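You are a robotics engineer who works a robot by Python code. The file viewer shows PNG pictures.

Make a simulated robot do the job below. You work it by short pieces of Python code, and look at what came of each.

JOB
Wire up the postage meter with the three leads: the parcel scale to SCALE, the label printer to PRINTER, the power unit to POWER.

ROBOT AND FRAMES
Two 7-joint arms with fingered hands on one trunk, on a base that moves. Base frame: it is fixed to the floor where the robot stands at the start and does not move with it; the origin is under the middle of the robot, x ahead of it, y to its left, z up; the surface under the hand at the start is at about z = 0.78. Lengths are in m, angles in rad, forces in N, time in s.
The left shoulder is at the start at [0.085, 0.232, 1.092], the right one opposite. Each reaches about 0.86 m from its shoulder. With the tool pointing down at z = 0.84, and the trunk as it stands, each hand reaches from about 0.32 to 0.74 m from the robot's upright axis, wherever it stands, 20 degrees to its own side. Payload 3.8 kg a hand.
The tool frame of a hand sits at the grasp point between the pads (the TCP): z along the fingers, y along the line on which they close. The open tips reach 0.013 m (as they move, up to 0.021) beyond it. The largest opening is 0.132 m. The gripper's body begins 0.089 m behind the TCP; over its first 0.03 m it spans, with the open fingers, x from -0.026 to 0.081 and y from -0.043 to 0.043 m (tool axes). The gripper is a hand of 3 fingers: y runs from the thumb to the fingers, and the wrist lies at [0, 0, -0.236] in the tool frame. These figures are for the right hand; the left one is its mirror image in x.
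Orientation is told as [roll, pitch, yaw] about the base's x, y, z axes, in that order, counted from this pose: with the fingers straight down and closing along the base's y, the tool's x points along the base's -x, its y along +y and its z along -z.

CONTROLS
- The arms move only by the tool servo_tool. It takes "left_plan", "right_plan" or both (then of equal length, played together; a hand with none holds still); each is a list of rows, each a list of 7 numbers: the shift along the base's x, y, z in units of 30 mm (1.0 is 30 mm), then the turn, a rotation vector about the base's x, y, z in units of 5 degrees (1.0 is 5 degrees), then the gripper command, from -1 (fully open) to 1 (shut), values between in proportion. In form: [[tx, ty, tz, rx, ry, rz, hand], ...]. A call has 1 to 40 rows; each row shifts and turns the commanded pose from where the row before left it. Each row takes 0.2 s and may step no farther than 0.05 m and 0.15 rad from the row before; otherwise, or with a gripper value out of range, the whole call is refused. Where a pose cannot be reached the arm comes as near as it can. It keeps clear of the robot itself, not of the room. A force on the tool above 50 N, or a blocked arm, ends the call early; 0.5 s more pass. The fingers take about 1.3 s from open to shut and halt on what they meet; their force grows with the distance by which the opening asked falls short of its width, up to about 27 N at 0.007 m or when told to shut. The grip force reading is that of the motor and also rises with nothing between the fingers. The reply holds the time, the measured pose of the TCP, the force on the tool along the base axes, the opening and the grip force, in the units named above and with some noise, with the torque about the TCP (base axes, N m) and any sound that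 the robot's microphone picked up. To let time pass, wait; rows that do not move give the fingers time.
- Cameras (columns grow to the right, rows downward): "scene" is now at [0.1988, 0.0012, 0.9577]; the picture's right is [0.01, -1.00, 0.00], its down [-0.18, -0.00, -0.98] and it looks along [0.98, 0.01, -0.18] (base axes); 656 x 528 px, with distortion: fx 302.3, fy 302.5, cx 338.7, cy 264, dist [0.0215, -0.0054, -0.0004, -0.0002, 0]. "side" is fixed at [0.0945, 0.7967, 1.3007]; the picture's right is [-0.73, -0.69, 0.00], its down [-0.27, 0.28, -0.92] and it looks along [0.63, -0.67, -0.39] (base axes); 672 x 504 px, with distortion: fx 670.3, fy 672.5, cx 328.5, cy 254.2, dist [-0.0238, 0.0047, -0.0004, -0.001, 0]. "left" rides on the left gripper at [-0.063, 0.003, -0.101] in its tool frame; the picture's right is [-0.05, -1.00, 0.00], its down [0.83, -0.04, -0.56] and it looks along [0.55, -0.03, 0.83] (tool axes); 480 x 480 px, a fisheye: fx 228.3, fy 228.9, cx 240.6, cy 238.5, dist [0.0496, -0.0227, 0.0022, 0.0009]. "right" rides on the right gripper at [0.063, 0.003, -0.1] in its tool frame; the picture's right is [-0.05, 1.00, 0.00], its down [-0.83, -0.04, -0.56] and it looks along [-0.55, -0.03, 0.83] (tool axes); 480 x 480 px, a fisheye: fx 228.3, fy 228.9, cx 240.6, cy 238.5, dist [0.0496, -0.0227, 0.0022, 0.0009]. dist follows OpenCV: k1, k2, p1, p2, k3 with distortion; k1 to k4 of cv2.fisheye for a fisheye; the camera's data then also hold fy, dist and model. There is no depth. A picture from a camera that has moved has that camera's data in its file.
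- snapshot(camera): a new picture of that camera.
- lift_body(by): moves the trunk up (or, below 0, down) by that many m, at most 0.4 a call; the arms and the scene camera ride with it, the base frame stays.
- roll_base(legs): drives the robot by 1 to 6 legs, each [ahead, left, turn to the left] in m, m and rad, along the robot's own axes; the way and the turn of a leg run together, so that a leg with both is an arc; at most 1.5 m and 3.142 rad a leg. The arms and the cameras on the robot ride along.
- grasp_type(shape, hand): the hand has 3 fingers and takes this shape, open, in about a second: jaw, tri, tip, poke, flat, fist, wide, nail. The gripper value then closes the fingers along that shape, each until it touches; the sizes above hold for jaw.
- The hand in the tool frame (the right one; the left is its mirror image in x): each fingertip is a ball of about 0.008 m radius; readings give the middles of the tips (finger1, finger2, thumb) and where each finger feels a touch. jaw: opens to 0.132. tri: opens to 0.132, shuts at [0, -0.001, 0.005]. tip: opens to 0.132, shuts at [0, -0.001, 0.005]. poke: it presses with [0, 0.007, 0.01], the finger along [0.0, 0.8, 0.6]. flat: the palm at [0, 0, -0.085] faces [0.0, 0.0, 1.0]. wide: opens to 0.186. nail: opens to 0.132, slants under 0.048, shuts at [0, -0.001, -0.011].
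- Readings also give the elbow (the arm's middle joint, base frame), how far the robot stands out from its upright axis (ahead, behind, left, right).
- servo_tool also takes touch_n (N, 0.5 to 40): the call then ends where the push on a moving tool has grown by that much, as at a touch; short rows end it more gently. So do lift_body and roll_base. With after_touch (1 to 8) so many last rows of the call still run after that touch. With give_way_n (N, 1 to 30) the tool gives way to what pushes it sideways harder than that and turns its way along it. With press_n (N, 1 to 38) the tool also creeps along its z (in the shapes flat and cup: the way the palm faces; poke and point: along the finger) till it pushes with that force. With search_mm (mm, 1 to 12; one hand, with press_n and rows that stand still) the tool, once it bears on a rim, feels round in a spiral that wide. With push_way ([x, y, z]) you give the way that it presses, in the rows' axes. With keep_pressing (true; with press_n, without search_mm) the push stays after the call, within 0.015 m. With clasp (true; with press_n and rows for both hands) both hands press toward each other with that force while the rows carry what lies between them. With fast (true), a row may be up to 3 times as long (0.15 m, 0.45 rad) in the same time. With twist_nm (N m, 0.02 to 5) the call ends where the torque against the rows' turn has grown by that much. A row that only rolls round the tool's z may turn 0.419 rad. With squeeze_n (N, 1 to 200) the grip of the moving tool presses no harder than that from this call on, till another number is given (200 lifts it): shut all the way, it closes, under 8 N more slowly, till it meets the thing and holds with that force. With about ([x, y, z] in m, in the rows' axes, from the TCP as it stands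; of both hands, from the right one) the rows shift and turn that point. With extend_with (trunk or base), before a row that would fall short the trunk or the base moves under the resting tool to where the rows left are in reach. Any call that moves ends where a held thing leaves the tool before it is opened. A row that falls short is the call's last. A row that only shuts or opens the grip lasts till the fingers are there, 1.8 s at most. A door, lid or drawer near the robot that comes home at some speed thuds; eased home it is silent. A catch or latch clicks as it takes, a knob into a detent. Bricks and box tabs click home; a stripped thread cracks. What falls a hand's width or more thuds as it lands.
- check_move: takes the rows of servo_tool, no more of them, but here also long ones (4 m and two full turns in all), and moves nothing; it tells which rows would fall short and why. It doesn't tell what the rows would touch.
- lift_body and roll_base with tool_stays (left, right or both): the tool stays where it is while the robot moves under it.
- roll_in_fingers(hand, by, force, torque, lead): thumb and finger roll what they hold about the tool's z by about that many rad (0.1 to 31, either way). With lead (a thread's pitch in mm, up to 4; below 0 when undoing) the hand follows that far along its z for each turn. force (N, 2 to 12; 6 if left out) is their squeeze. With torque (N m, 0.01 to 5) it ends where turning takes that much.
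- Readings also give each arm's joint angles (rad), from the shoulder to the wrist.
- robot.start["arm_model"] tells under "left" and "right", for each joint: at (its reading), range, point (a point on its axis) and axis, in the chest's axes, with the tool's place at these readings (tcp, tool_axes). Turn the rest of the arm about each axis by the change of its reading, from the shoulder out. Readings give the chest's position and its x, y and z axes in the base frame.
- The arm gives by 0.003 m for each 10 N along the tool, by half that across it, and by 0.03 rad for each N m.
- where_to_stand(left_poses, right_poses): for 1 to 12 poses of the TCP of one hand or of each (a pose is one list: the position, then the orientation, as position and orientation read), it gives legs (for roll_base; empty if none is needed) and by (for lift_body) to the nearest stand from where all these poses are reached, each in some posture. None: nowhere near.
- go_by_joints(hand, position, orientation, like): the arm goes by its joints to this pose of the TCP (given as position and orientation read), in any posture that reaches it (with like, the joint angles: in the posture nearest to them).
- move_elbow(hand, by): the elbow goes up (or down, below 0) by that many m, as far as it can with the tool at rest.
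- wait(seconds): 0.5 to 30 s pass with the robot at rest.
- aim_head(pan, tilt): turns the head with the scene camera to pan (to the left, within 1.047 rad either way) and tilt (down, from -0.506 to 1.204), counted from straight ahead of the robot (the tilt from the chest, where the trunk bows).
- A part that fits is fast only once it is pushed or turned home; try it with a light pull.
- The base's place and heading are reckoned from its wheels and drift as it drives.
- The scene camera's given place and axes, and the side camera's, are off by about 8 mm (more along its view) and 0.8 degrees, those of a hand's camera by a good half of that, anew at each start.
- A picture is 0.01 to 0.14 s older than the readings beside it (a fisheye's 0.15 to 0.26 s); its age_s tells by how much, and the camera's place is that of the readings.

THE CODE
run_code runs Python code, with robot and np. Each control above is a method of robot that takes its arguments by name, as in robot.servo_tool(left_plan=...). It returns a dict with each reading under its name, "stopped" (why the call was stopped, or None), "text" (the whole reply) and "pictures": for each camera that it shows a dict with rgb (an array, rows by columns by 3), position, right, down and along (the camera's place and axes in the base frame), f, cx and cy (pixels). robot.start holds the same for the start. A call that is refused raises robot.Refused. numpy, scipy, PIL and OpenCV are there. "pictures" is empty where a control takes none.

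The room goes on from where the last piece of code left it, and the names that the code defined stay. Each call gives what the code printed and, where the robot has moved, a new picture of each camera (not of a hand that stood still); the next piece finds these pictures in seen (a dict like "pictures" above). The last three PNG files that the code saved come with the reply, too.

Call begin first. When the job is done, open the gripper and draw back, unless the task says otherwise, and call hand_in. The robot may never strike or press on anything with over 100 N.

Request:
begin()

```text
The code runs in /workdir/runs/start0.
clock: 0.0
left_position: [0.4912, 0.1445, 1.1717]
left_orientation: [-0.001, 0.001, 0.001]
left_ft_force: [0.1, -0.1, -0.2]
left_wrist_torque: [0.0, -0.02, 0.01]
left_gripper_width: 0.1318
left_finger_force: 0.0
left_shape: jaw
left_fingertips: [[-0.0118, 0.074, 0.0049], [0.0113, 0.0737, 0.0045], [-0.0004, -0.0749, 0.0041]]
left_joint angles: [2.55, 1.033, -1.316, 1.349, -1.072, 2.011, -0.562]
left_elbow: [0.3309, 0.3545, 1.269]
right_position: [0.4419, -0.2476, 1.1505]
right_orientation: [0.0, 0.0, 0.001]
right_ft_force: [0.1, -0.1, 0.9]
right_wrist_torque: [0.01, -0.01, 0.01]
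right_gripper_width: 0.1322
right_finger_force: 0.0
right_shape: jaw
right_fingertips: [[0.0117, 0.0744, 0.0056], [-0.0121, 0.074, 0.0052], [-0.0003, -0.0757, 0.0036]]
right_joint angles: [2.751, -0.178, 1.641, 1.66, 1.031, 2.011, 0.518]
right_elbow: [0.2884, -0.0325, 1.2491]
trunk travel left (down, up): [-0.375, 0.107]
robot x, y, heading: [0.0022, -0.0005, 0.005]
stands out: [0.578, 0.28, 0.422, 0.334]
chest position: [0.0409, -0.0004, 1.0736]
chest axes: [[0.8929, 0.0, -0.4503], [0.0, 1.0, 0.0], [0.4503, 0.0, 0.8929]]
head pan, tilt: [0.012, 0.18]
at 0 s; pictures: scene, right, left, side
```

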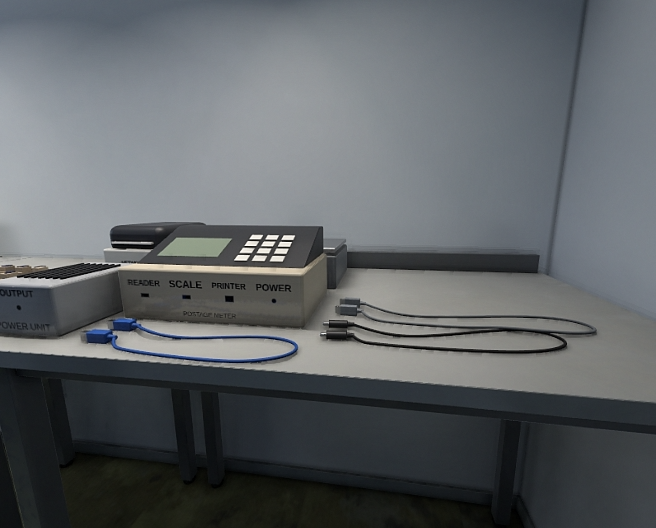

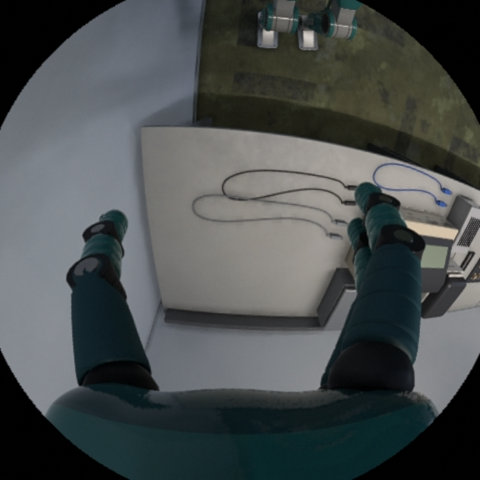

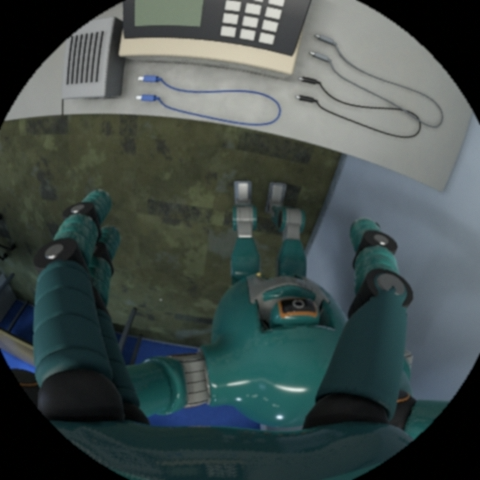

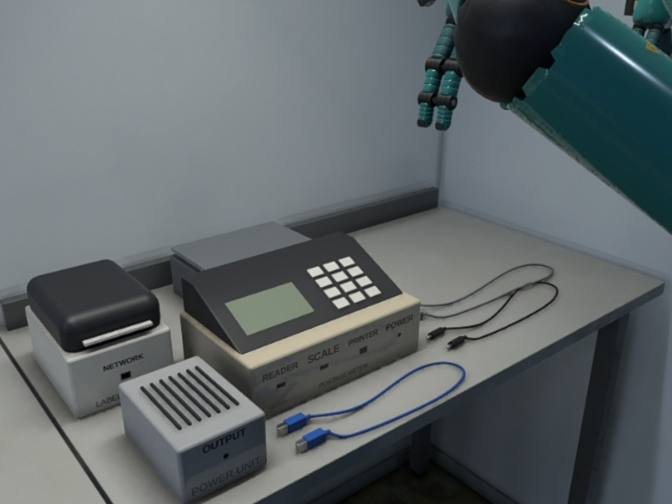

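```python
from PIL import Image
import cv2
print(robot.start.keys())
for k,v in robot.start['pictures'].items():
    print(k,{a:(b if a!='rgb' else b.shape) for a,b in v.items()})
def crop(p,x0,y0,x1,y1,s,name):
    im=Image.fromarray(p['rgb'] if isinstance(p,dict) else p).crop((x0,y0,x1,y1)).resize((int((x1-x0)*s),int((y1-y0)*s)),Image.LANCZOS)
    im.save(name)
P=robot.start['pictures']
crop(P['scene'],0,200,400,400,3.5,'a.png')
crop(P['side'],0,200,600,504,2.4,'b.png')
crop(P['left'],40,0,480,160,3,'c.png')
print(robot.start['arm_model'])
```

```text
dict_keys(['stopped', 'text', 'clock', 'left_position', 'left_orientation', 'left_ft_force', 'left_wrist_torque', 'left_gripper_width', 'left_finger_force', 'left_shape', 'left_fingertips', 'left_joint angles', 'left_elbow', 'right_position', 'right_orientation', 'right_ft_force', 'right_wrist_torque', 'right_gripper_width', 'right_finger_force', 'right_shape', 'right_fingertips', 'right_joint angles', 'right_elbow', 'trunk travel left (down, up)', 'robot x, y, heading', 'stands out', 'chest position', 'chest axes', 'head pan, tilt', 'pictures', 'arm_model'])
scene {'position': array([0.1988, 0.0012, 0.9577]), 'right': array([ 0.0117, -0.9999,  0.    ]), 'down': array([-0.1791, -0.0021, -0.9838]), 'along': array([ 0.9838,  0.0115, -0.1791]), 'f': 302.3, 'cx': 338.7, 'cy': 264.0, 'fy': 302.5, 'dist': array([ 0.0215, -0.0054, -0.0004, -0.0002,  0.    ]), 'model': 'radial', 'age_s': 0.107, 'rgb': (528, 656, 3)}
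right {'position': array([ 0.3796, -0.2458,  1.2508]), 'right': array([ 5.150e-02,  9.987e-01, -3.000e-04]), 'down': array([ 0.8308, -0.0427,  0.555 ]), 'along': array([ 0.5543, -0.0288, -0.8318]), 'f': 228.3, 'cx': 240.6, 'cy': 238.5, 'fy': 228.9, 'dist': array([ 0.0496, -0.0227,  0.0022,  0.0009]), 'model': 'fisheye', 'age_s': 0.22, 'rgb': (480, 480, 3)}
left {'position': array([0.5536, 0.1465, 1.2713]), 'right': array([ 0.0528, -0.9986,  0.0023]), 'down': array([-0.8305, -0.0427,  0.5554]), 'along': array([-0.5545, -0.0311, -0.8316]), 'f': 228.3, 'cx': 240.6, 'cy': 238.5, 'fy': 228.9, 'dist': array([ 0.0496, -0.0227,  0.0022,  0.0009]), 'model': 'fisheye', 'age_s': 0.214, 'rgb': (480, 480, 3)}
side {'position': array([0.0945, 0.7967, 1.3007]), 'right': array([-0.7263, -0.6874,  0.    ]), 'down': array([-0.268 ,  0.2832, -0.9208]), 'along': array([ 0.633 , -0.6688, -0.3899]), 'f': 670.3, 'cx': 328.5, 'cy': 254.2, 'fy': 672.5, 'dist': array([-0.0238,  0.0047, -0.0004, -0.001 ,  0.    ]), 'model': 'radial', 'age_s': 0.091, 'rgb': (504, 672, 3)}
{'left': {'at': [2.54923, 1.03306, -1.3158, 1.34879, -1.07181, 2.00992, -0.56165], 'range': [[-1.15192, 2.96706], [-0.40143, 2.56563], [-2.56563, 2.56563], [0.03491, 2.51327], [-2.86234, 2.86234], [-2.00713, 2.00713], [-3.00197, 3.00197]], 'point': [[0.02, 0.1739, 0.0], [0.0314, 0.2319, 0.0357], [0.0715, 0.2761, 0.1117], [0.1697, 0.353, 0.3022], [0.2035, 0.2991, 0.379], [0.252, 0.1443, 0.5], [0.2768, 0.1443, 0.4509]], 'axis': [[0.0, -0.9553, -0.2955], [-0.8296, -0.165, 0.5334], [-0.4149, -0.4571, -0.7867], [0.8971, -0.0609, -0.4377], [-0.2398, 0.7649, -0.5979], [0.7552, 0.534, 0.3802], [-0.4503, 0.001, 0.8929]], 'slides': [False, False, False, False, False, False, False], 'tcp': [0.3584, 0.1441, 0.2889], 'tool_axes': [[-0.8929, -0.0016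, -0.4503], [-0.001, 1.0, -0.0016], [0.4503, -0.001, -0.8929]]}, 'right': {'at': [2.75046, -0.17785, 1.64096, 1.65911, 1.03062, 2.00992, 0.51854], 'range': [[-1.15192, 2.96706], [-0.40143, 2.56563], [-2.56563, 2.56563], [0.03491, 2.51327], [-2.86234, 2.86234], [-2.00713, 2.00713], [-3.00197, 3.00197]], 'point': [[0.02, -0.1739, 0.0], [0.0278, -0.2313, 0.0375], [0.0605, -0.1654, 0.1002], [0.144, -0.033, 0.2655], [0.1745, -0.0897, 0.3417], [0.2168, -0.2488, 0.4594], [0.2415, -0.2488, 0.4103]], 'axis': [[0.0, -0.9553, 0.2955], [0.9245, -0.1127, -0.3642], [0.3385, 0.6819, 0.6484], [0.9099, -0.0618, -0.4101], [0.2088, -0.7862, 0.5817], [0.7753, 0.4957, 0.3915], [0.4508, 0.0001, -0.8926]], 'slides': [False, False, False, False, False, False, False], 'tcp': [0.3233, -0.2488, 0.2484], 'tool_axes': [[-0.8926, -0.0001, -0.4508], [-0.0001, 1.0, 0.0], [0.4508, 0.0001, -0.8926]]}}
at 0 s; pictures: a.png, b.png, c.png
```

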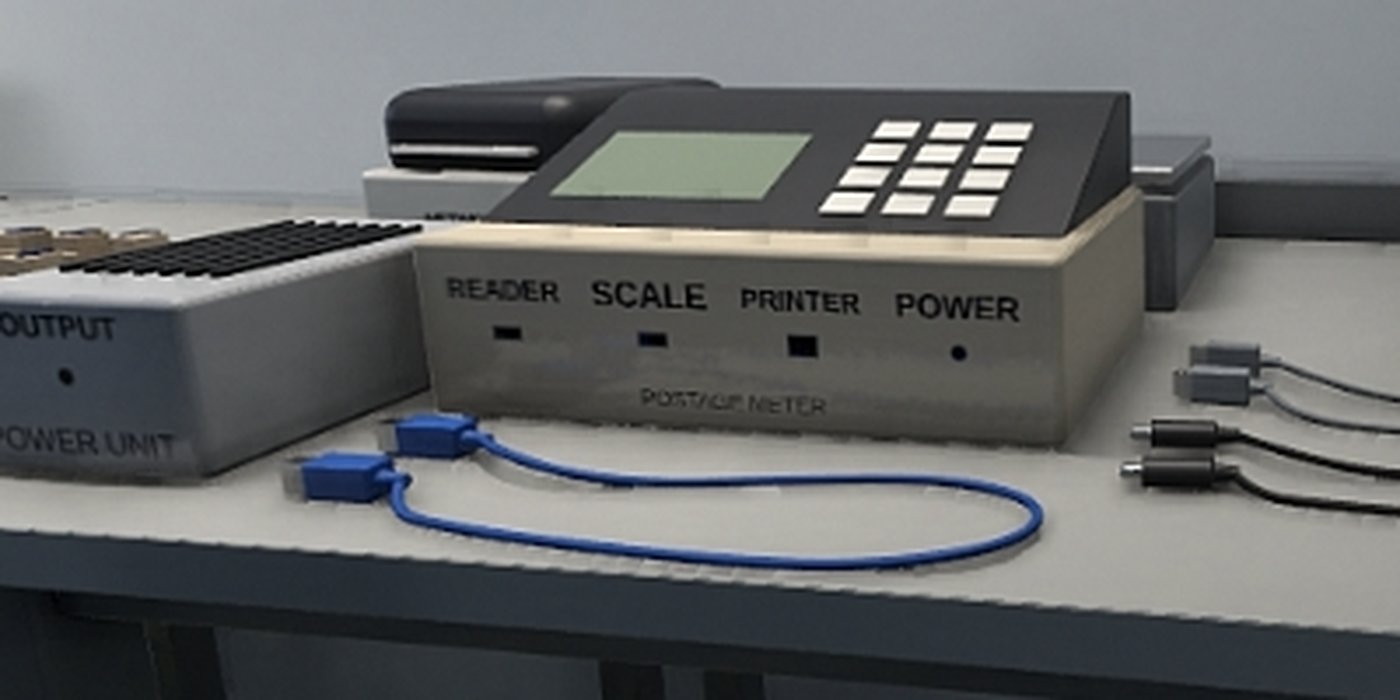

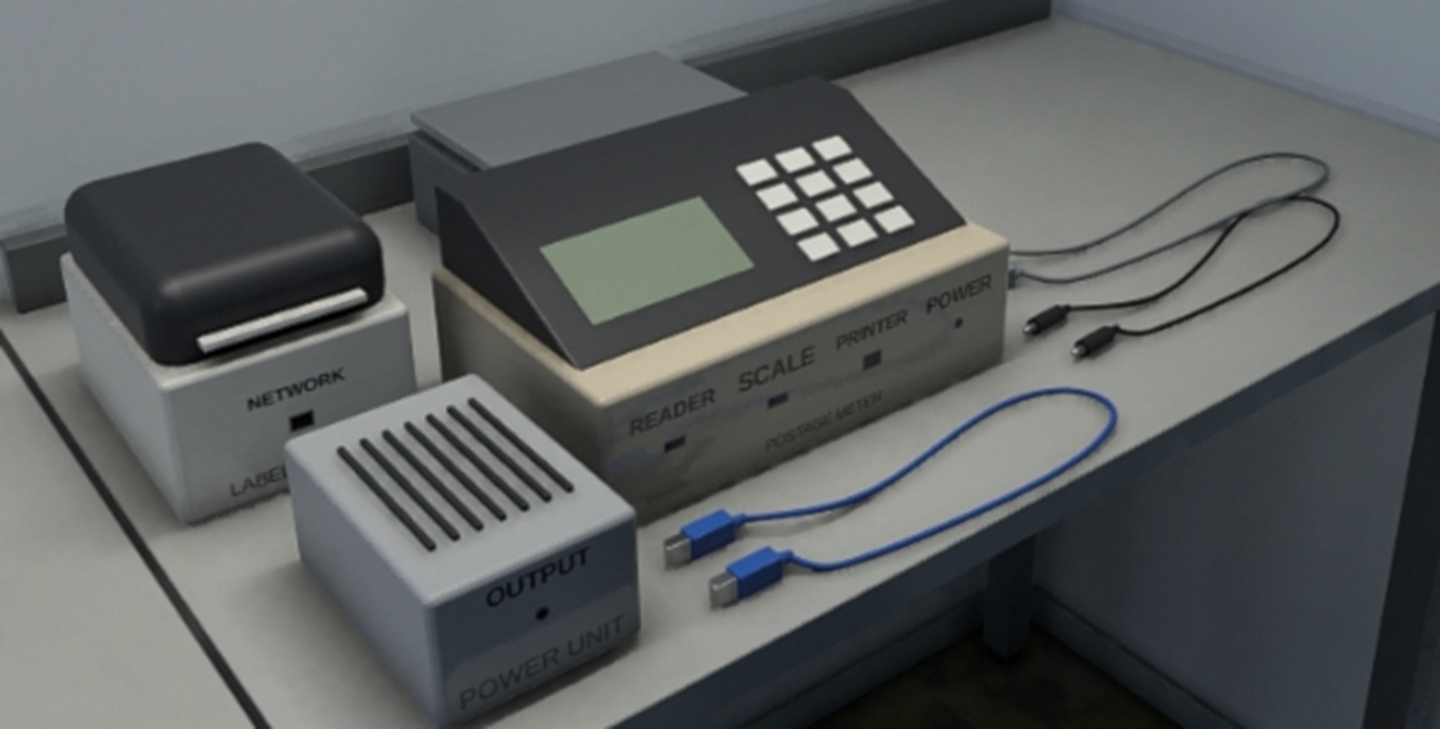

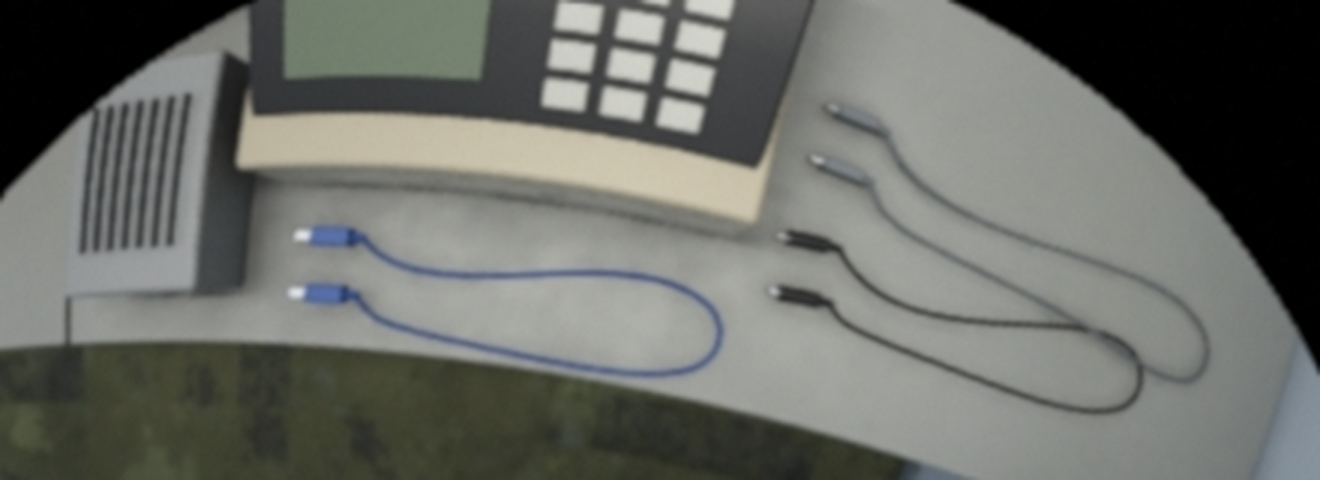

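```python
from scipy.spatial.transform import Rotation as Rot
np.set_printoptions(precision=4,suppress=True,linewidth=160)
def Kof(p): return np.array([[p['f'],0,p['cx']],[0,p['fy'],p['cy']],[0,0,1.]])
def Rof(p): return np.array([p['right'],p['down'],p['along']],float).T
def ray(p,u,v):
    pt=np.array([[[u,v]]],float)
    if p['model']=='fisheye':
        # own inversion
        x=(u-p['cx'])/p['f'];y=(v-p['cy'])/p['fy'];td=np.hypot(x,y);k=p['dist'];t=td
        for i in range(20):
            f=t*(1+k[0]*t**2+k[1]*t**4+k[2]*t**6+k[3]*t**8)-td
            df=1+3*k[0]*t**2+5*k[1]*t**4+7*k[2]*t**6+9*k[3]*t**8
            t-=f/df
        d=np.array([np.sin(t)*x/max(td,1e-9),np.sin(t)*y/max(td,1e-9),np.cos(t)])
    else:
        n=cv2.undistortPoints(pt,Kof(p),np.array(p['dist'],float))[0,0]
        d=np.array([n[0],n[1],1]);d/=np.linalg.norm(d)
    d=Rof(p)@d
    return np.array(p['position'],float),d/np.linalg.norm(d)
def proj(p,X):
    X=np.atleast_2d(np.array(X,float))
    c=(X-p['position'])@Rof(p)
    if p['model']=='fisheye':
        r=np.hypot(c[:,0],c[:,1]);t=np.arctan2(r,c[:,2]);k=p['dist']
        td=t*(1+k[0]*t**2+k[1]*t**4+k[2]*t**6+k[3]*t**8)
        s=td/np.maximum(r,1e-12)
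        o=np.stack([p['f']*c[:,0]*s+p['cx'],p['fy']*c[:,1]*s+p['cy']],1)
    else:
        x=c[:,0]/c[:,2];y=c[:,1]/c[:,2];k=p['dist'];r2=x*x+y*y
        g=1+k[0]*r2+k[1]*r2**2+k[4]*r2**3
        xd=x*g+2*k[2]*x*y+k[3]*(r2+2*x*x);yd=y*g+k[2]*(r2+2*y*y)+2*k[3]*x*y
        o=np.stack([p['f']*xd+p['cx'],p['fy']*yd+p['cy']],1)
    return o if len(o)>1 else o[0]
def onz(p,u,v,z=0.78):
    o,d=ray(p,u,v);return o+d*(z-o[2])/d[2]
def onplane(p,u,v,P0,n):
    o,d=ray(p,u,v);return o+d*np.dot(np.array(P0)-o,n)/np.dot(d,n)
def tri(*obs):
    A=np.zeros((3,3));b=np.zeros(3);rs=[]
    for p,u,v in obs:
        o,d=ray(p,u,v);M=np.eye(3)-np.outer(d,d);A+=M;b+=M@o;rs.append((o,M))
    X=np.linalg.solve(A,b)
    return X,np.array([np.linalg.norm(M@(X-o)) for o,M in rs])
S,D,L,Rr=P['scene'],P['side'],P['left'],P['right']
sc=lambda x,y:(S,x/3.5,200+y/3.5)
sd=lambda x,y:(D,x/2.4,200+y/2.4)
lf=lambda x,y:(L,40+x/3,y/3)
for n,o in dict(reader=[sc(508,333),sd(675,443)],scale=[sc(653,340),sd(778,401)],printer=[sc(802,346),sd(872,359)],power=[sc(959,353),sd(958,323)],output=[sc(67,377),sd(542,613)],
  blue1=[sc(435,436),sd(710,533),lf(332,237)],blue2=[sc(345,476),sd(755,572),lf(325,294)],blk1=[sc(1182,433),sd(1050,319),lf(808,241)],blk2=[sc(1180,471),sd(1096,340),lf(799,296)],
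  gr1=[sc(1232,355),lf(858,118)],gr2=[sc(1218,385),lf(843,169)],meterFR=[sc(1062,262),sd(1005,245),lf(755,222)],meterFL=[sc(418,243),sd(603,402),lf(238,165)],
  meterTopR=[sc(1128,95),sd(835,80)]).items():
    print(n,*tri(*o))
print('printer bottom corner',onz(*sd(188,522)),'PU bottom',onz(*sd(640,642)),onz(*sc(205,478)),'meter bottom',onz(*sc(1062,447)),onz(*sd(1003,362)),onz(*sc(1145,312)))
print('scale corner',onz(*sc(1175,311)),onz(*sc(1215,240)))
print('edge',onz(*sc(0,530)),onz(*sc(1400,632)),onz(*sd(610,728)),onz(*sd(1435,290)))
```

```text
reader [0.6432 0.3069 0.8189] [0.0094 0.0094]
scale [0.6323 0.2381 0.8186] [0.0098 0.0098]
printer [0.6212 0.1699 0.8199] [0.0093 0.0093]
power [0.6103 0.1018 0.8202] [0.0096 0.0096]
output [0.5885 0.442  0.8174] [0.0091 0.0091]
blue1 [0.6054 0.3221 0.7877] [0.0113 0.0097 0.0062]
blue2 [0.5663 0.3283 0.7874] [0.0116 0.0097 0.0061]
blk1 [0.6091 0.0104 0.7863] [0.0097 0.0111 0.004 ]
blk2 [0.5714 0.0117 0.7858] [0.0103 0.0104 0.0033]
gr1 [ 0.7046 -0.0134  0.7986] [0.0028 0.0028]
gr2 [ 0.6662 -0.0063  0.7964] [0.0022 0.0022]
meterFR [0.6091 0.0606 0.8582] [0.0106 0.0095 0.0031]
meterFL [0.6504 0.3523 0.8612] [0.0105 0.0092 0.0079]
meterTopR [0.7642 0.0413 0.9176] [0.0073 0.0073]
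printer bottom corner [0.806  0.5066 0.78  ] PU bottom [0.5634 0.4038 0.78  ] [0.6003 0.3996 0.78  ] meter bottom [0.6336 0.0599 0.78  ] [0.5903 0.0791 0.78  ] [0.8585 0.035  0.78  ]
scale corner [0.8612 0.0157 0.78  ] [ 1.0979 -0.0139  0.78  ]
edge [0.5553 0.4313 0.78  ] [ 0.4915 -0.0599  0.78  ] [0.5311 0.4503 0.78  ] [ 0.4327 -0.1961  0.78  ]
at 0 s; pictures: none, as the robot has not moved
```

```python
r=robot.aim_head(pan=0.8,tilt=0.5)
print(r['text'])
print(r['pictures'].keys())
p=robot.snapshot(camera='scene');print(p.keys())
Image.fromarray(p['pictures']['scene']['rgb']).save('a.png')
r=robot.aim_head(pan=0.2,tilt=0.9)
p=robot.snapshot(camera='scene')
Image.fromarray(p['pictures']['scene']['rgb']).save('b.png')
r=robot.aim_head(pan=0.35,tilt=0.3)
```

```text
clock: 1.5
left_position: [0.4912, 0.1445, 1.1717]
left_orientation: [-0.001, 0.001, 0.001]
left_ft_force: [0.8, 0.4, -0.8]
left_wrist_torque: [0.04, 0.0, -0.02]
left_gripper_width: 0.1318
left_finger_force: 0.0
left_shape: jaw
left_fingertips: [[-0.0118, 0.074, 0.0049], [0.0113, 0.0737, 0.0045], [-0.0004, -0.0749, 0.0041]]
left_joint angles: [2.55, 1.033, -1.316, 1.349, -1.072, 2.011, -0.562]
left_elbow: [0.3309, 0.3545, 1.269]
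right_position: [0.4419, -0.2476, 1.1505]
right_orientation: [0.0, 0.0, 0.001]
right_ft_force: [1.1, -0.6, -0.3]
right_wrist_torque: [0.0, 0.0, -0.03]
right_gripper_width: 0.1322
right_finger_force: 0.0
right_shape: jaw
right_fingertips: [[0.0117, 0.0744, 0.0056], [-0.0121, 0.074, 0.0052], [-0.0003, -0.0757, 0.0036]]
right_joint angles: [2.751, -0.178, 1.641, 1.66, 1.031, 2.011, 0.518]
right_elbow: [0.2884, -0.0325, 1.2491]
trunk travel left (down, up): [-0.375, 0.107]
robot x, y, heading: [0.0022, -0.0005, 0.005]
stands out: [0.578, 0.28, 0.422, 0.334]
chest position: [0.0409, -0.0004, 1.0736]
chest axes: [[0.8929, 0.0, -0.4503], [0.0, 1.0, 0.0], [0.4503, 0.0, 0.8929]]
head pan, tilt: [0.798, 0.497]
dict_keys([])
dict_keys(['stopped', 'text', 'taken', 'pictures'])
at 4 s; pictures: scene, side, a.png, b.png
```

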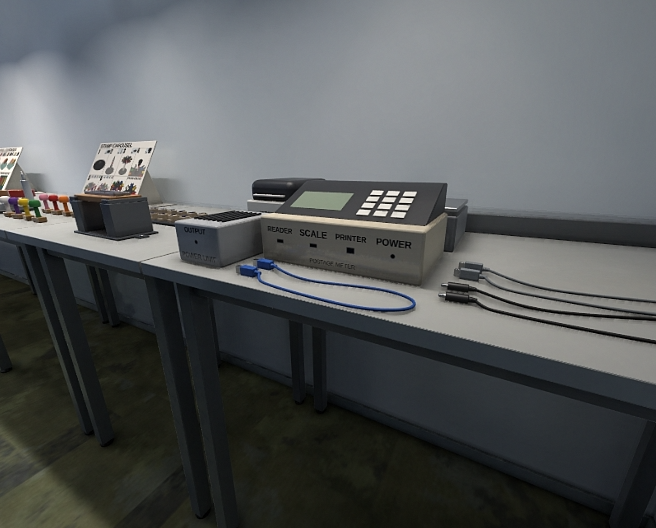

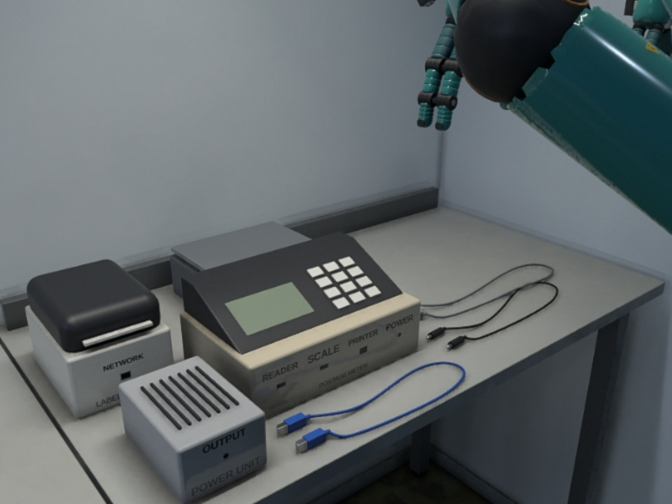

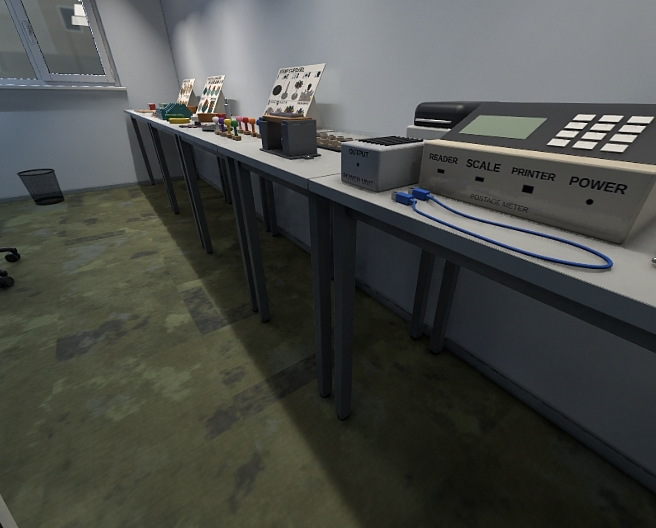

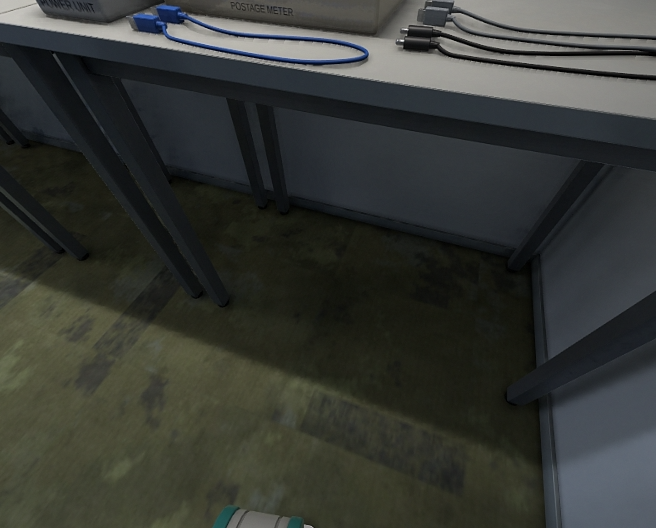

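```python
r=robot.roll_base(legs=[[0.0,0.26,0],[0,0,-0.148],[0.16,0,0]])
print(r['text'])
r=robot.aim_head(pan=0.0,tilt=0.35)
```

```text
clock: 9.2
left_position: [0.6703, 0.3134, 1.1698]
left_orientation: [-0.001, 0.001, -0.146]
left_ft_force: [0.8, 0.1, -0.8]
left_wrist_torque: [-0.02, 0.04, 0.04]
left_gripper_width: 0.1318
left_finger_force: 0.1
left_shape: jaw
left_fingertips: [[-0.0118, 0.074, 0.0049], [0.0113, 0.0737, 0.0045], [-0.0004, -0.0749, 0.0041]]
left_joint angles: [2.55, 1.033, -1.316, 1.349, -1.072, 2.009, -0.562]
left_elbow: [0.5378, 0.5428, 1.268]
right_position: [0.5635, -0.0665, 1.1509]
right_orientation: [0.001, 0.001, -0.145]
right_ft_force: [0.3, 1.2, -0.1]
right_wrist_torque: [-0.02, 0.02, 0.0]
right_gripper_width: 0.1322
right_finger_force: 0.1
right_shape: jaw
right_fingertips: [[0.0117, 0.0744, 0.0056], [-0.0121, 0.074, 0.0052], [-0.0003, -0.0757, 0.0036]]
right_joint angles: [2.751, -0.178, 1.641, 1.66, 1.031, 2.011, 0.518]
right_elbow: [0.4472, 0.1694, 1.246]
trunk travel left (down, up): [-0.375, 0.107]
robot x, y, heading: [0.1618, 0.241, -0.148]
stands out: [0.579, 0.28, 0.422, 0.334]
chest position: [0.204, 0.237, 1.0739]
chest axes: [[0.8828, -0.1311, -0.4511], [0.1469, 0.9892, 0.0], [0.4462, -0.0662, 0.8925]]
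head pan, tilt: [0.351, 0.302]
at 10 s; pictures: scene, right, left, side
```

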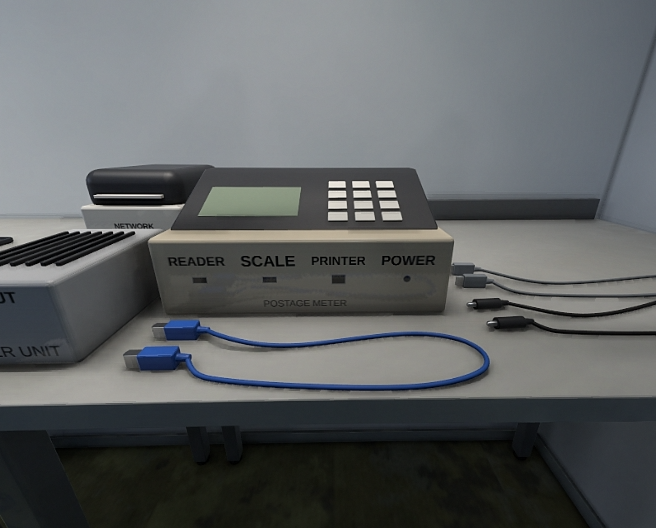

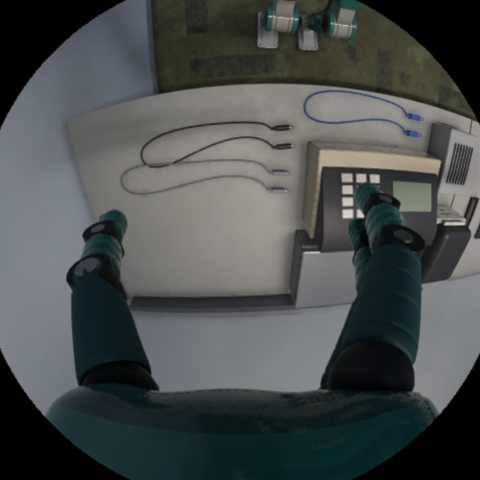

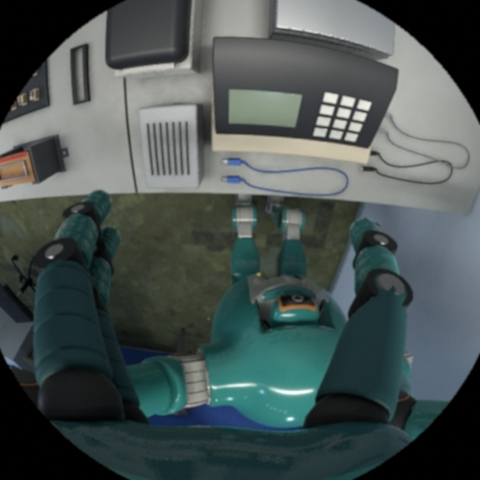

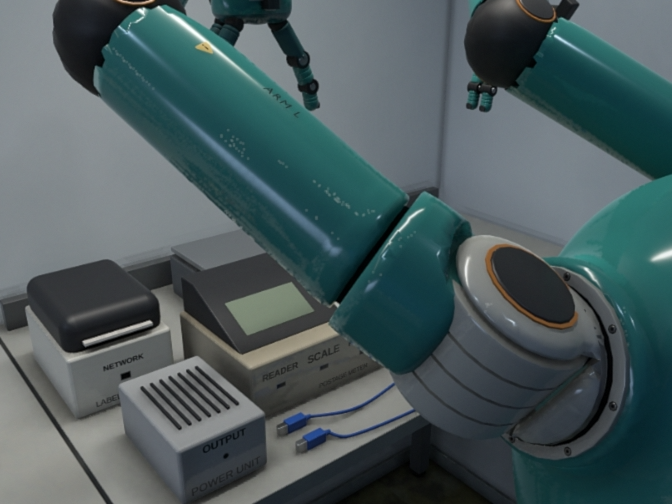

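```python
R0=np.diag([-1.,1,-1])
def Rmat(o): return Rot.from_euler('xyz',o).as_matrix()@R0
def Reul(R): return Rot.from_matrix(R@R0).as_euler('xyz')
st={}
def upd(r):
    for k,v in r.items():
        if k not in('pictures','text'): st[k]=v
    return r
upd(r)
def pose(h): return np.array(st[h+'_position'],float),Rmat(st[h+'_orientation'])
grip={'left':-1.,'right':-1.}
def rows_between(p0,Ra,p1,Rb,g,step=0.025,astep=0.08,n=None):
    d=np.array(p1,float)-p0;rv=Rot.from_matrix(Rb@Ra.T).as_rotvec()
    if n is None: n=int(max(1,np.ceil(np.linalg.norm(d)/step),np.ceil(np.linalg.norm(rv)/astep)))
    return [list(d/n/0.03)+list(np.degrees(rv)/n/5)+[g] for i in range(n)]
def brief(h,r=None):
    s=f"{h} pos {np.array(st[h+'_position'])} ori {np.array(st[h+'_orientation'])} F {np.array(st[h+'_ft_force'])} T {np.array(st[h+'_wrist_torque'])} w {st[h+'_gripper_width']} gf {st[h+'_finger_force']} t {st['clock']}"
    if r is not None:
        if r.get('stopped'): s+=' STOPPED: '+str(r['stopped'])
        known=('clock','left_','right_','trunk travel','robot x','stands out','chest ','head pan')
        ex=[l for l in r['text'].split('\n') if not l.startswith(known)]
        if ex: s+=' | '+' | '.join(ex)
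    print(s)
def servo(h,rows,quiet=False,**kw):
    r=None
    for i in range(0,len(rows),40):
        r=upd(robot.servo_tool(**{h+'_plan':[[float(x) for x in q] for q in rows[i:i+40]]},**kw))
        if r['stopped']: break
    grip[h]=rows[-1][6]
    if not quiet or r['stopped']: brief(h,r)
    return r
def move(h,p=None,R=None,g=None,step=0.025,astep=0.08,quiet=False,**kw):
    p0,Ra=pose(h)
    if p is None:p=p0
    if R is None:R=Ra
    if g is None:g=grip[h]
    return servo(h,rows_between(p0,Ra,p,R,g,step,astep),quiet=quiet,**kw)
def check(h,wps):
    p0,Ra=pose(h);rows=[]
    for p,R in wps:
        rows+=rows_between(p0,Ra,p,R,grip[h],0.08,0.3);p0,Ra=np.array(p,float),R
    r=robot.check_move(**{h+'_plan':[[float(x) for x in q] for q in rows]})
    print(r['text'] if isinstance(r,dict) else r)
def snap(c):
    return robot.snapshot(camera=c)['pictures'][c]
YAW=-0.148
U=np.array([np.cos(YAW),np.sin(YAW),0]);V=np.array([-np.sin(YAW),np.cos(YAW),0]);Z=np.array([0,0,1.])
Rd=Rmat([0,0,YAW])
check('right',[([0.80,0.10,1.06],Rd)])
check('right',[([0.80,0.10,1.06],Rd),([0.83,0.13,0.83],Rd)])
check('left',[([0.76,0.45,1.06],Rd),([0.76,0.45,0.82],Rd)])
```

```text
right hand would fall short: row 4 (row 4: the arm is stretched; short by 0.007 m and 0.0 rad; no clear posture reaches the last pose from here; it does with the base 0.1 m ahead and 0.0 to the left; it does with the tool turned by [0.157, -0.209, 0.0] rad about the base axes; with extend_with the robot looks for a place from which the rows are in reach)
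right fingertips at the last pose, as now bent (base frame): [[0.799, 0.174, 1.054], [0.823, 0.17, 1.054], [0.788, 0.025, 1.055]]
right hand would fall short: row 4, 7 (row 4: the arm is stretched; short by 0.007 m and 0.0 rad; the last pose is in reach with the trunk moved by -0.05 m; with extend_with the robot looks for a place from which the rows are in reach)
right fingertips at the last pose, as now bent (base frame): [[0.829, 0.204, 0.824], [0.853, 0.2, 0.824], [0.818, 0.055, 0.825]]
every row is in reach
left fingertips at the last pose, as now bent (base frame): [[0.783, 0.522, 0.815], [0.759, 0.525, 0.815], [0.749, 0.376, 0.816]]
at 10 s; pictures: scene, side
```

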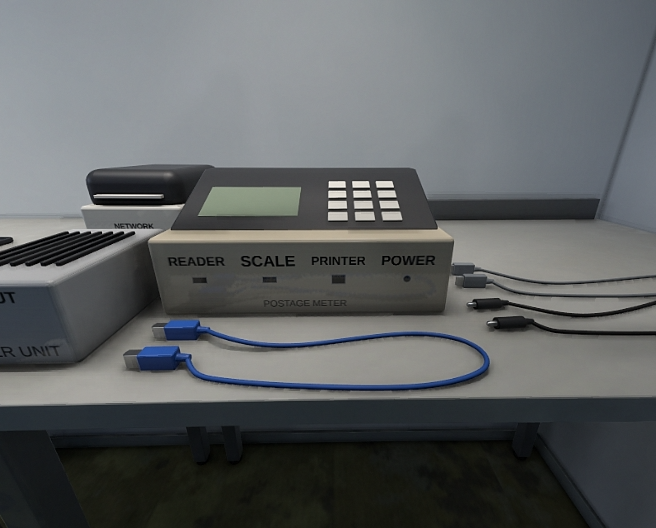

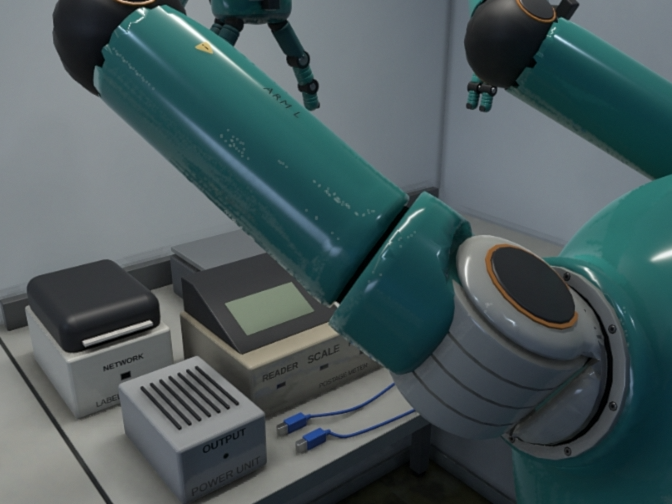

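```python
r=move('right',[0.78,0.03,1.03],Rd)
views=[]
p=snap('right');views.append(p)
crop(p,120,60,420,330,4,'a.png')
print(r['text'])
```

```text
right pos [0.7808 0.029  1.0291] ori [ 0.001  0.002 -0.147] F [0.3 1.  0.5] T [ 0.01 -0.04 -0.01] w 0.1322 gf 0.1 t 13.1 | right joints allow a turn about the tool's z of: [1.571, -4.363]
clock: 13.1
left_position: [0.6698, 0.3134, 1.1703]
left_orientation: [-0.001, 0.001, -0.146]
left_ft_force: [-0.2, 0.4, -0.2]
left_wrist_torque: [-0.02, -0.02, 0.02]
left_gripper_width: 0.1318
left_finger_force: 0.1
left_shape: jaw
left_fingertips: [[-0.0118, 0.074, 0.0049], [0.0113, 0.0737, 0.0045], [-0.0004, -0.0749, 0.0041]]
left_joint angles: [2.552, 1.033, -1.314, 1.347, -1.072, 2.012, -0.562]
left_elbow: [0.5396, 0.5417, 1.2648]
right_position: [0.7808, 0.029, 1.0291]
right_orientation: [0.001, 0.002, -0.147]
right_ft_force: [0.3, 1.0, 0.5]
right_wrist_torque: [0.01, -0.04, -0.01]
right_gripper_width: 0.1322
right_finger_force: 0.1
right_shape: jaw
right_fingertips: [[0.0117, 0.0744, 0.0056], [-0.0121, 0.074, 0.0052], [-0.0003, -0.0757, 0.0036]]
right_joint angles: [2.487, -0.042, 1.911, 0.806, 1.401, 1.826, 1.333]
right_elbow: [0.5035, 0.1073, 1.1867]
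right joints allow a turn about the tool's z of: [1.571, -4.363]
trunk travel left (down, up): [-0.375, 0.107]
robot x, y, heading: [0.1622, 0.2409, -0.148]
stands out: [0.686, 0.28, 0.422, 0.316]
chest position: [0.2048, 0.2377, 1.0733]
chest axes: [[0.8825, -0.1311, -0.4517], [0.1469, 0.9892, 0.0], [0.4468, -0.0664, 0.8921]]
head pan, tilt: [0.0, 0.353]
at 13 s; pictures: scene, right, side, a.png
```

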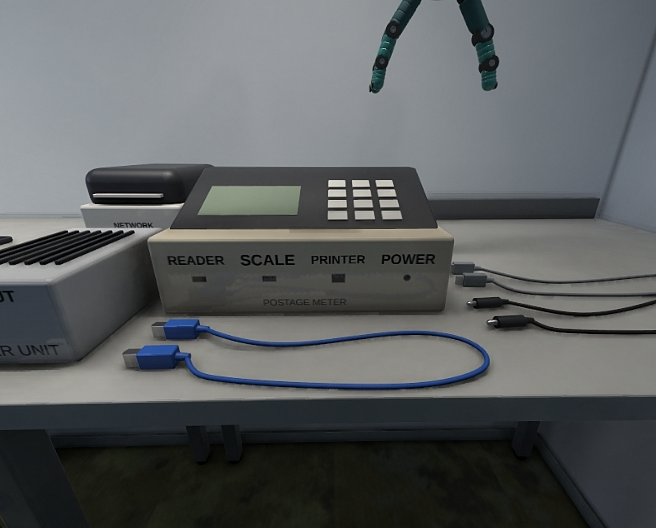

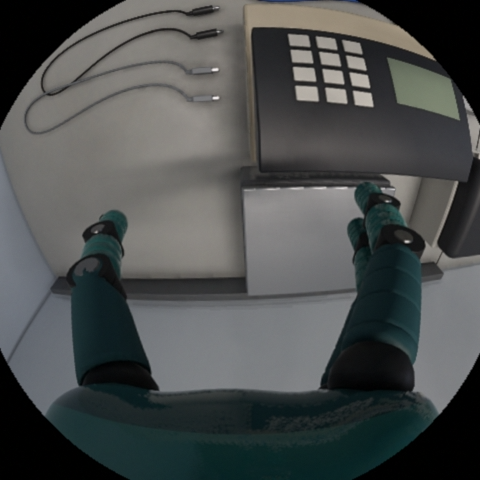

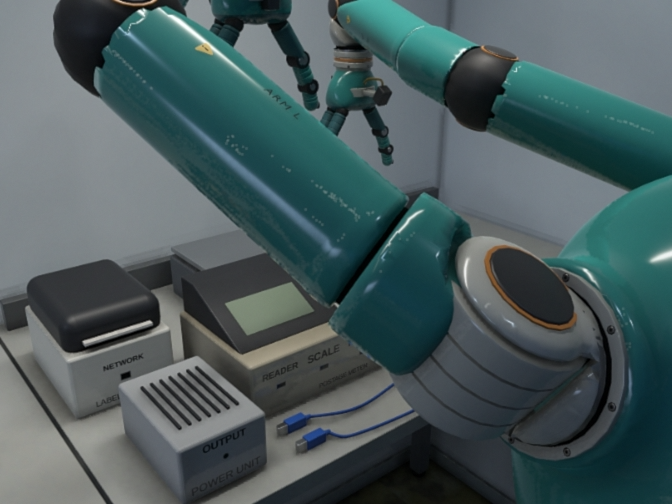

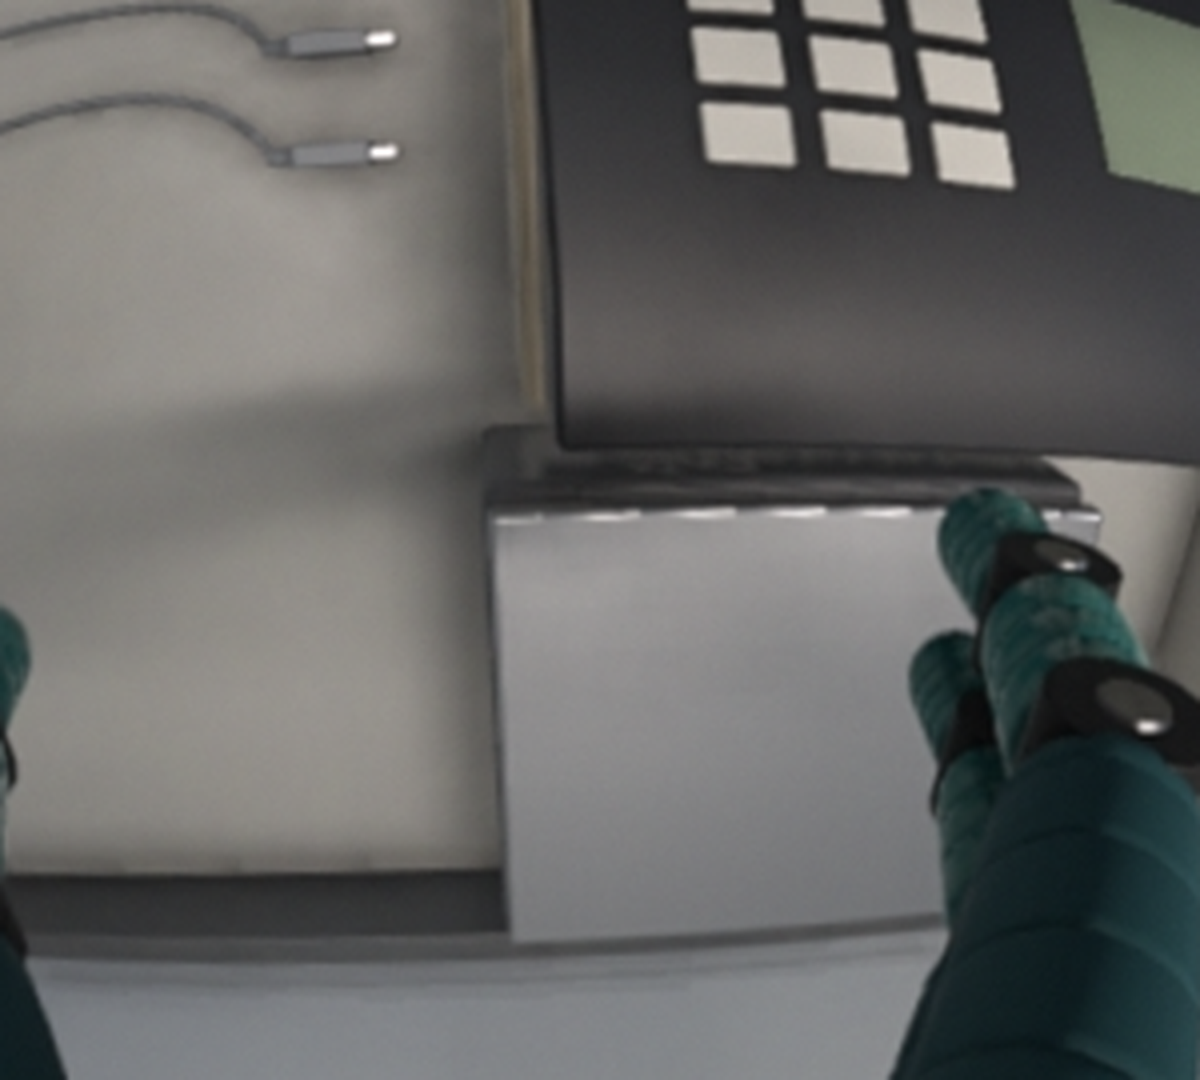

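```python
Rs=Rmat([0,0,YAW+1.3])
check('right',[([0.78,-0.10,1.0],Rs),([0.79,-0.10,0.88],Rs)])
r=move('right',[0.78,-0.10,1.0],Rs)
r=move('right',[0.79,-0.10,0.88],Rs)
p=snap('right');views.append(p)
crop(p,90,100,390,400,4,'a.png')
```

```text
every row is in reach
right fingertips at the last pose, as now bent (base frame): [[0.716, -0.08, 0.875], [0.726, -0.058, 0.875], [0.857, -0.13, 0.877]]
right pos [ 0.7802 -0.1006  1.0004] ori [-0.005 -0.006  1.151] F [0.1 0.3 0.1] T [-0.03  0.01 -0.01] w 0.1322 gf 0.0 t 16.8 | right joints allow a turn about the tool's z of: [3.142, -2.967]
right pos [ 0.7908 -0.0991  0.8788] ori [ 0.005 -0.002  1.15 ] F [ 0.3 -0.3  0.4] T [-0.04 -0.01  0.04] w 0.1322 gf 0.0 t 18.2 | right joints allow a turn about the tool's z of: [3.142, -2.793]
at 18 s; pictures: scene, right, side, a.png
```

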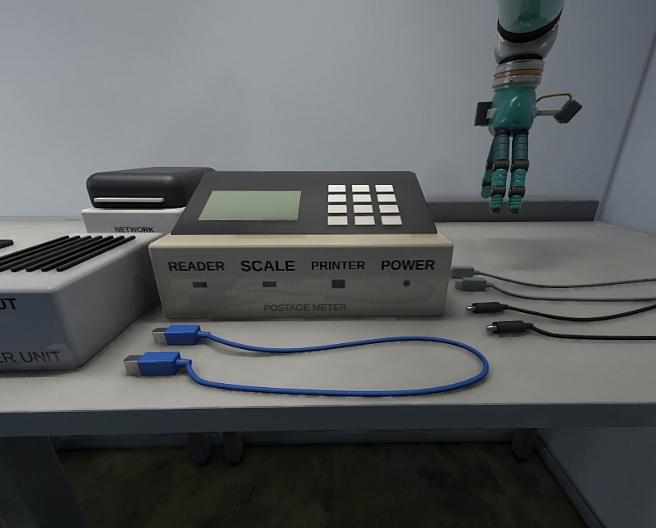

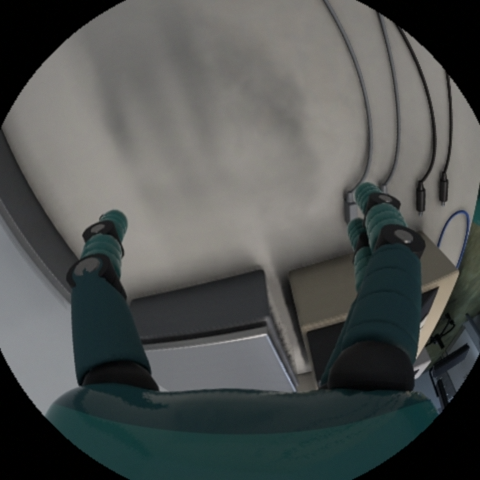

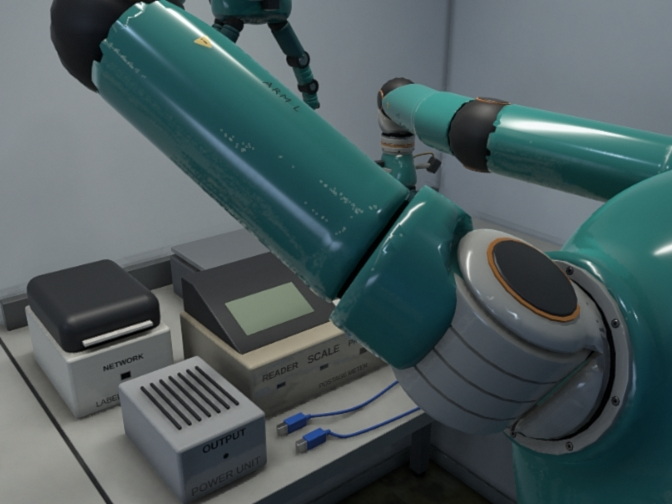

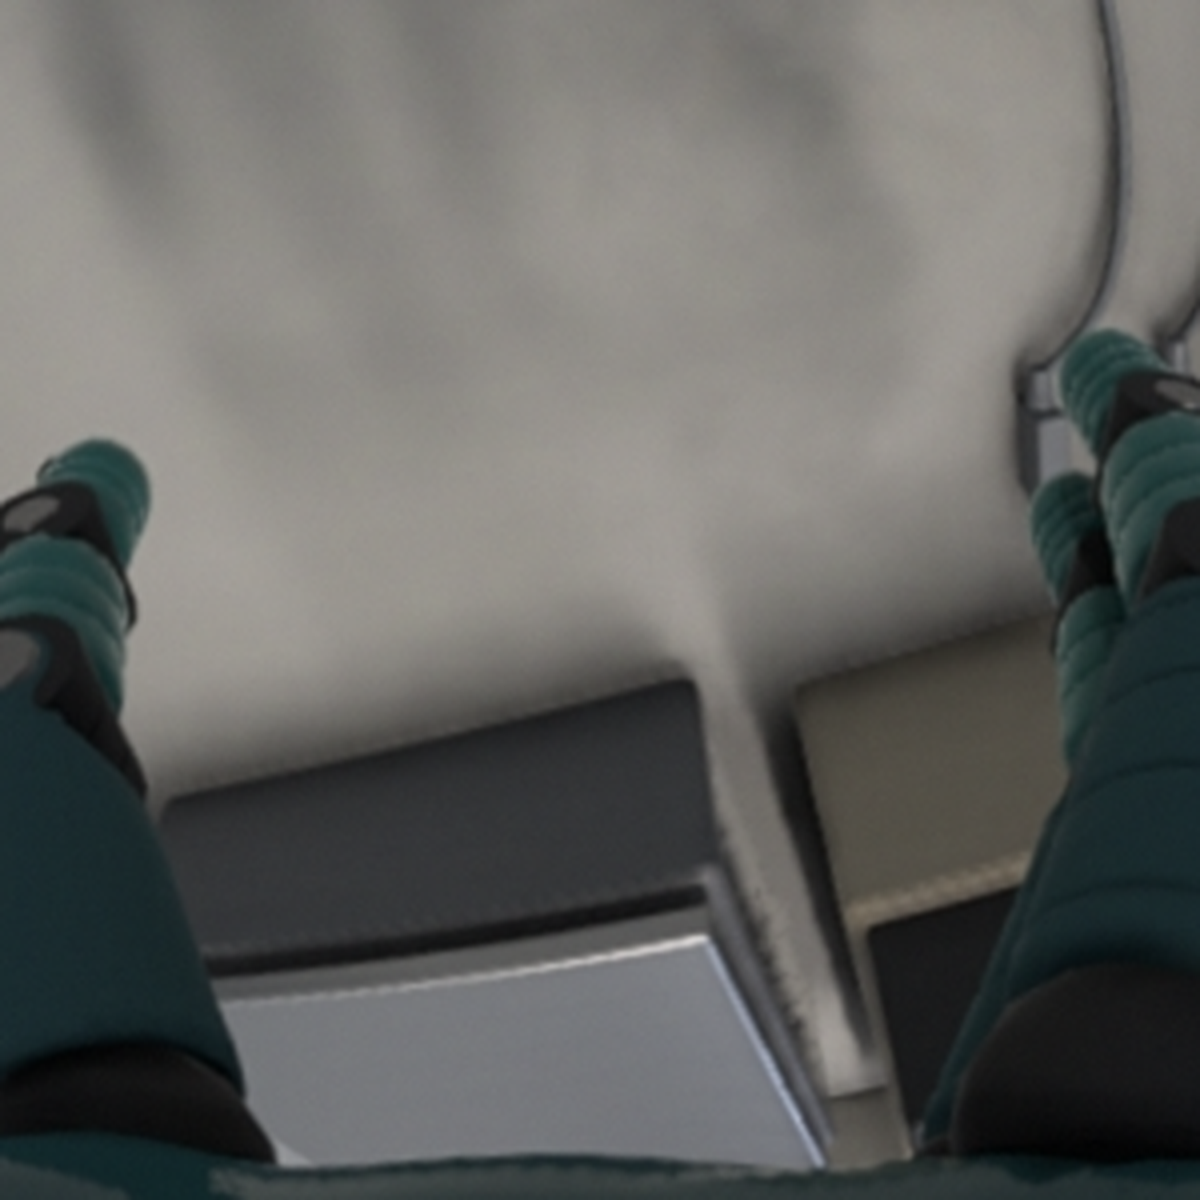

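```python
p=views[-1]
c=lambda x,y:(p,90+x/4,100+y/4)
O=np.array([0.62,0.2,0.78])
def uv(X): 
    X=np.array(X)-O;return np.array([X@U,X@V,X[2]])
def W(u,v,z): return O+u*U+v*V+z*Z
for n,xy in dict(scFR=(695,682),scBR=(165,803),mBR=(797,688),mR=(1040,618)).items(): print(n,onz(*c(*xy)),uv(onz(*c(*xy))))
print(uv(p['position']))
Rs2=Rot.from_rotvec(U*0.35).as_matrix()@Rmat([0,0,YAW+1.3])
print(Rs2)
check('right',[(W(0.17,-0.23,0.09),Rs2)])
```

```text
scFR [0.8191 0.0143 0.78  ] [ 0.2243 -0.1543  0.    ]
scBR [ 1.0091 -0.0148  0.78  ] [ 0.4165 -0.1551  0.    ]
mBR [0.7933 0.0311 0.78  ] [ 0.1963 -0.1415  0.    ]
mR [0.7181 0.042  0.78  ] [ 0.1204 -0.1418  0.    ]
[ 0.1943 -0.331   0.1976]
[[-0.398  -0.916   0.0506]
 [-0.8558  0.3906  0.3391]
 [-0.3304  0.0917 -0.9394]]
every row is in reach
right fingertips at the last pose, as now bent (base frame): [[0.681, -0.032, 0.869], [0.69, -0.012, 0.877], [0.822, -0.081, 0.861]]
at 18 s; pictures: scene, side
```

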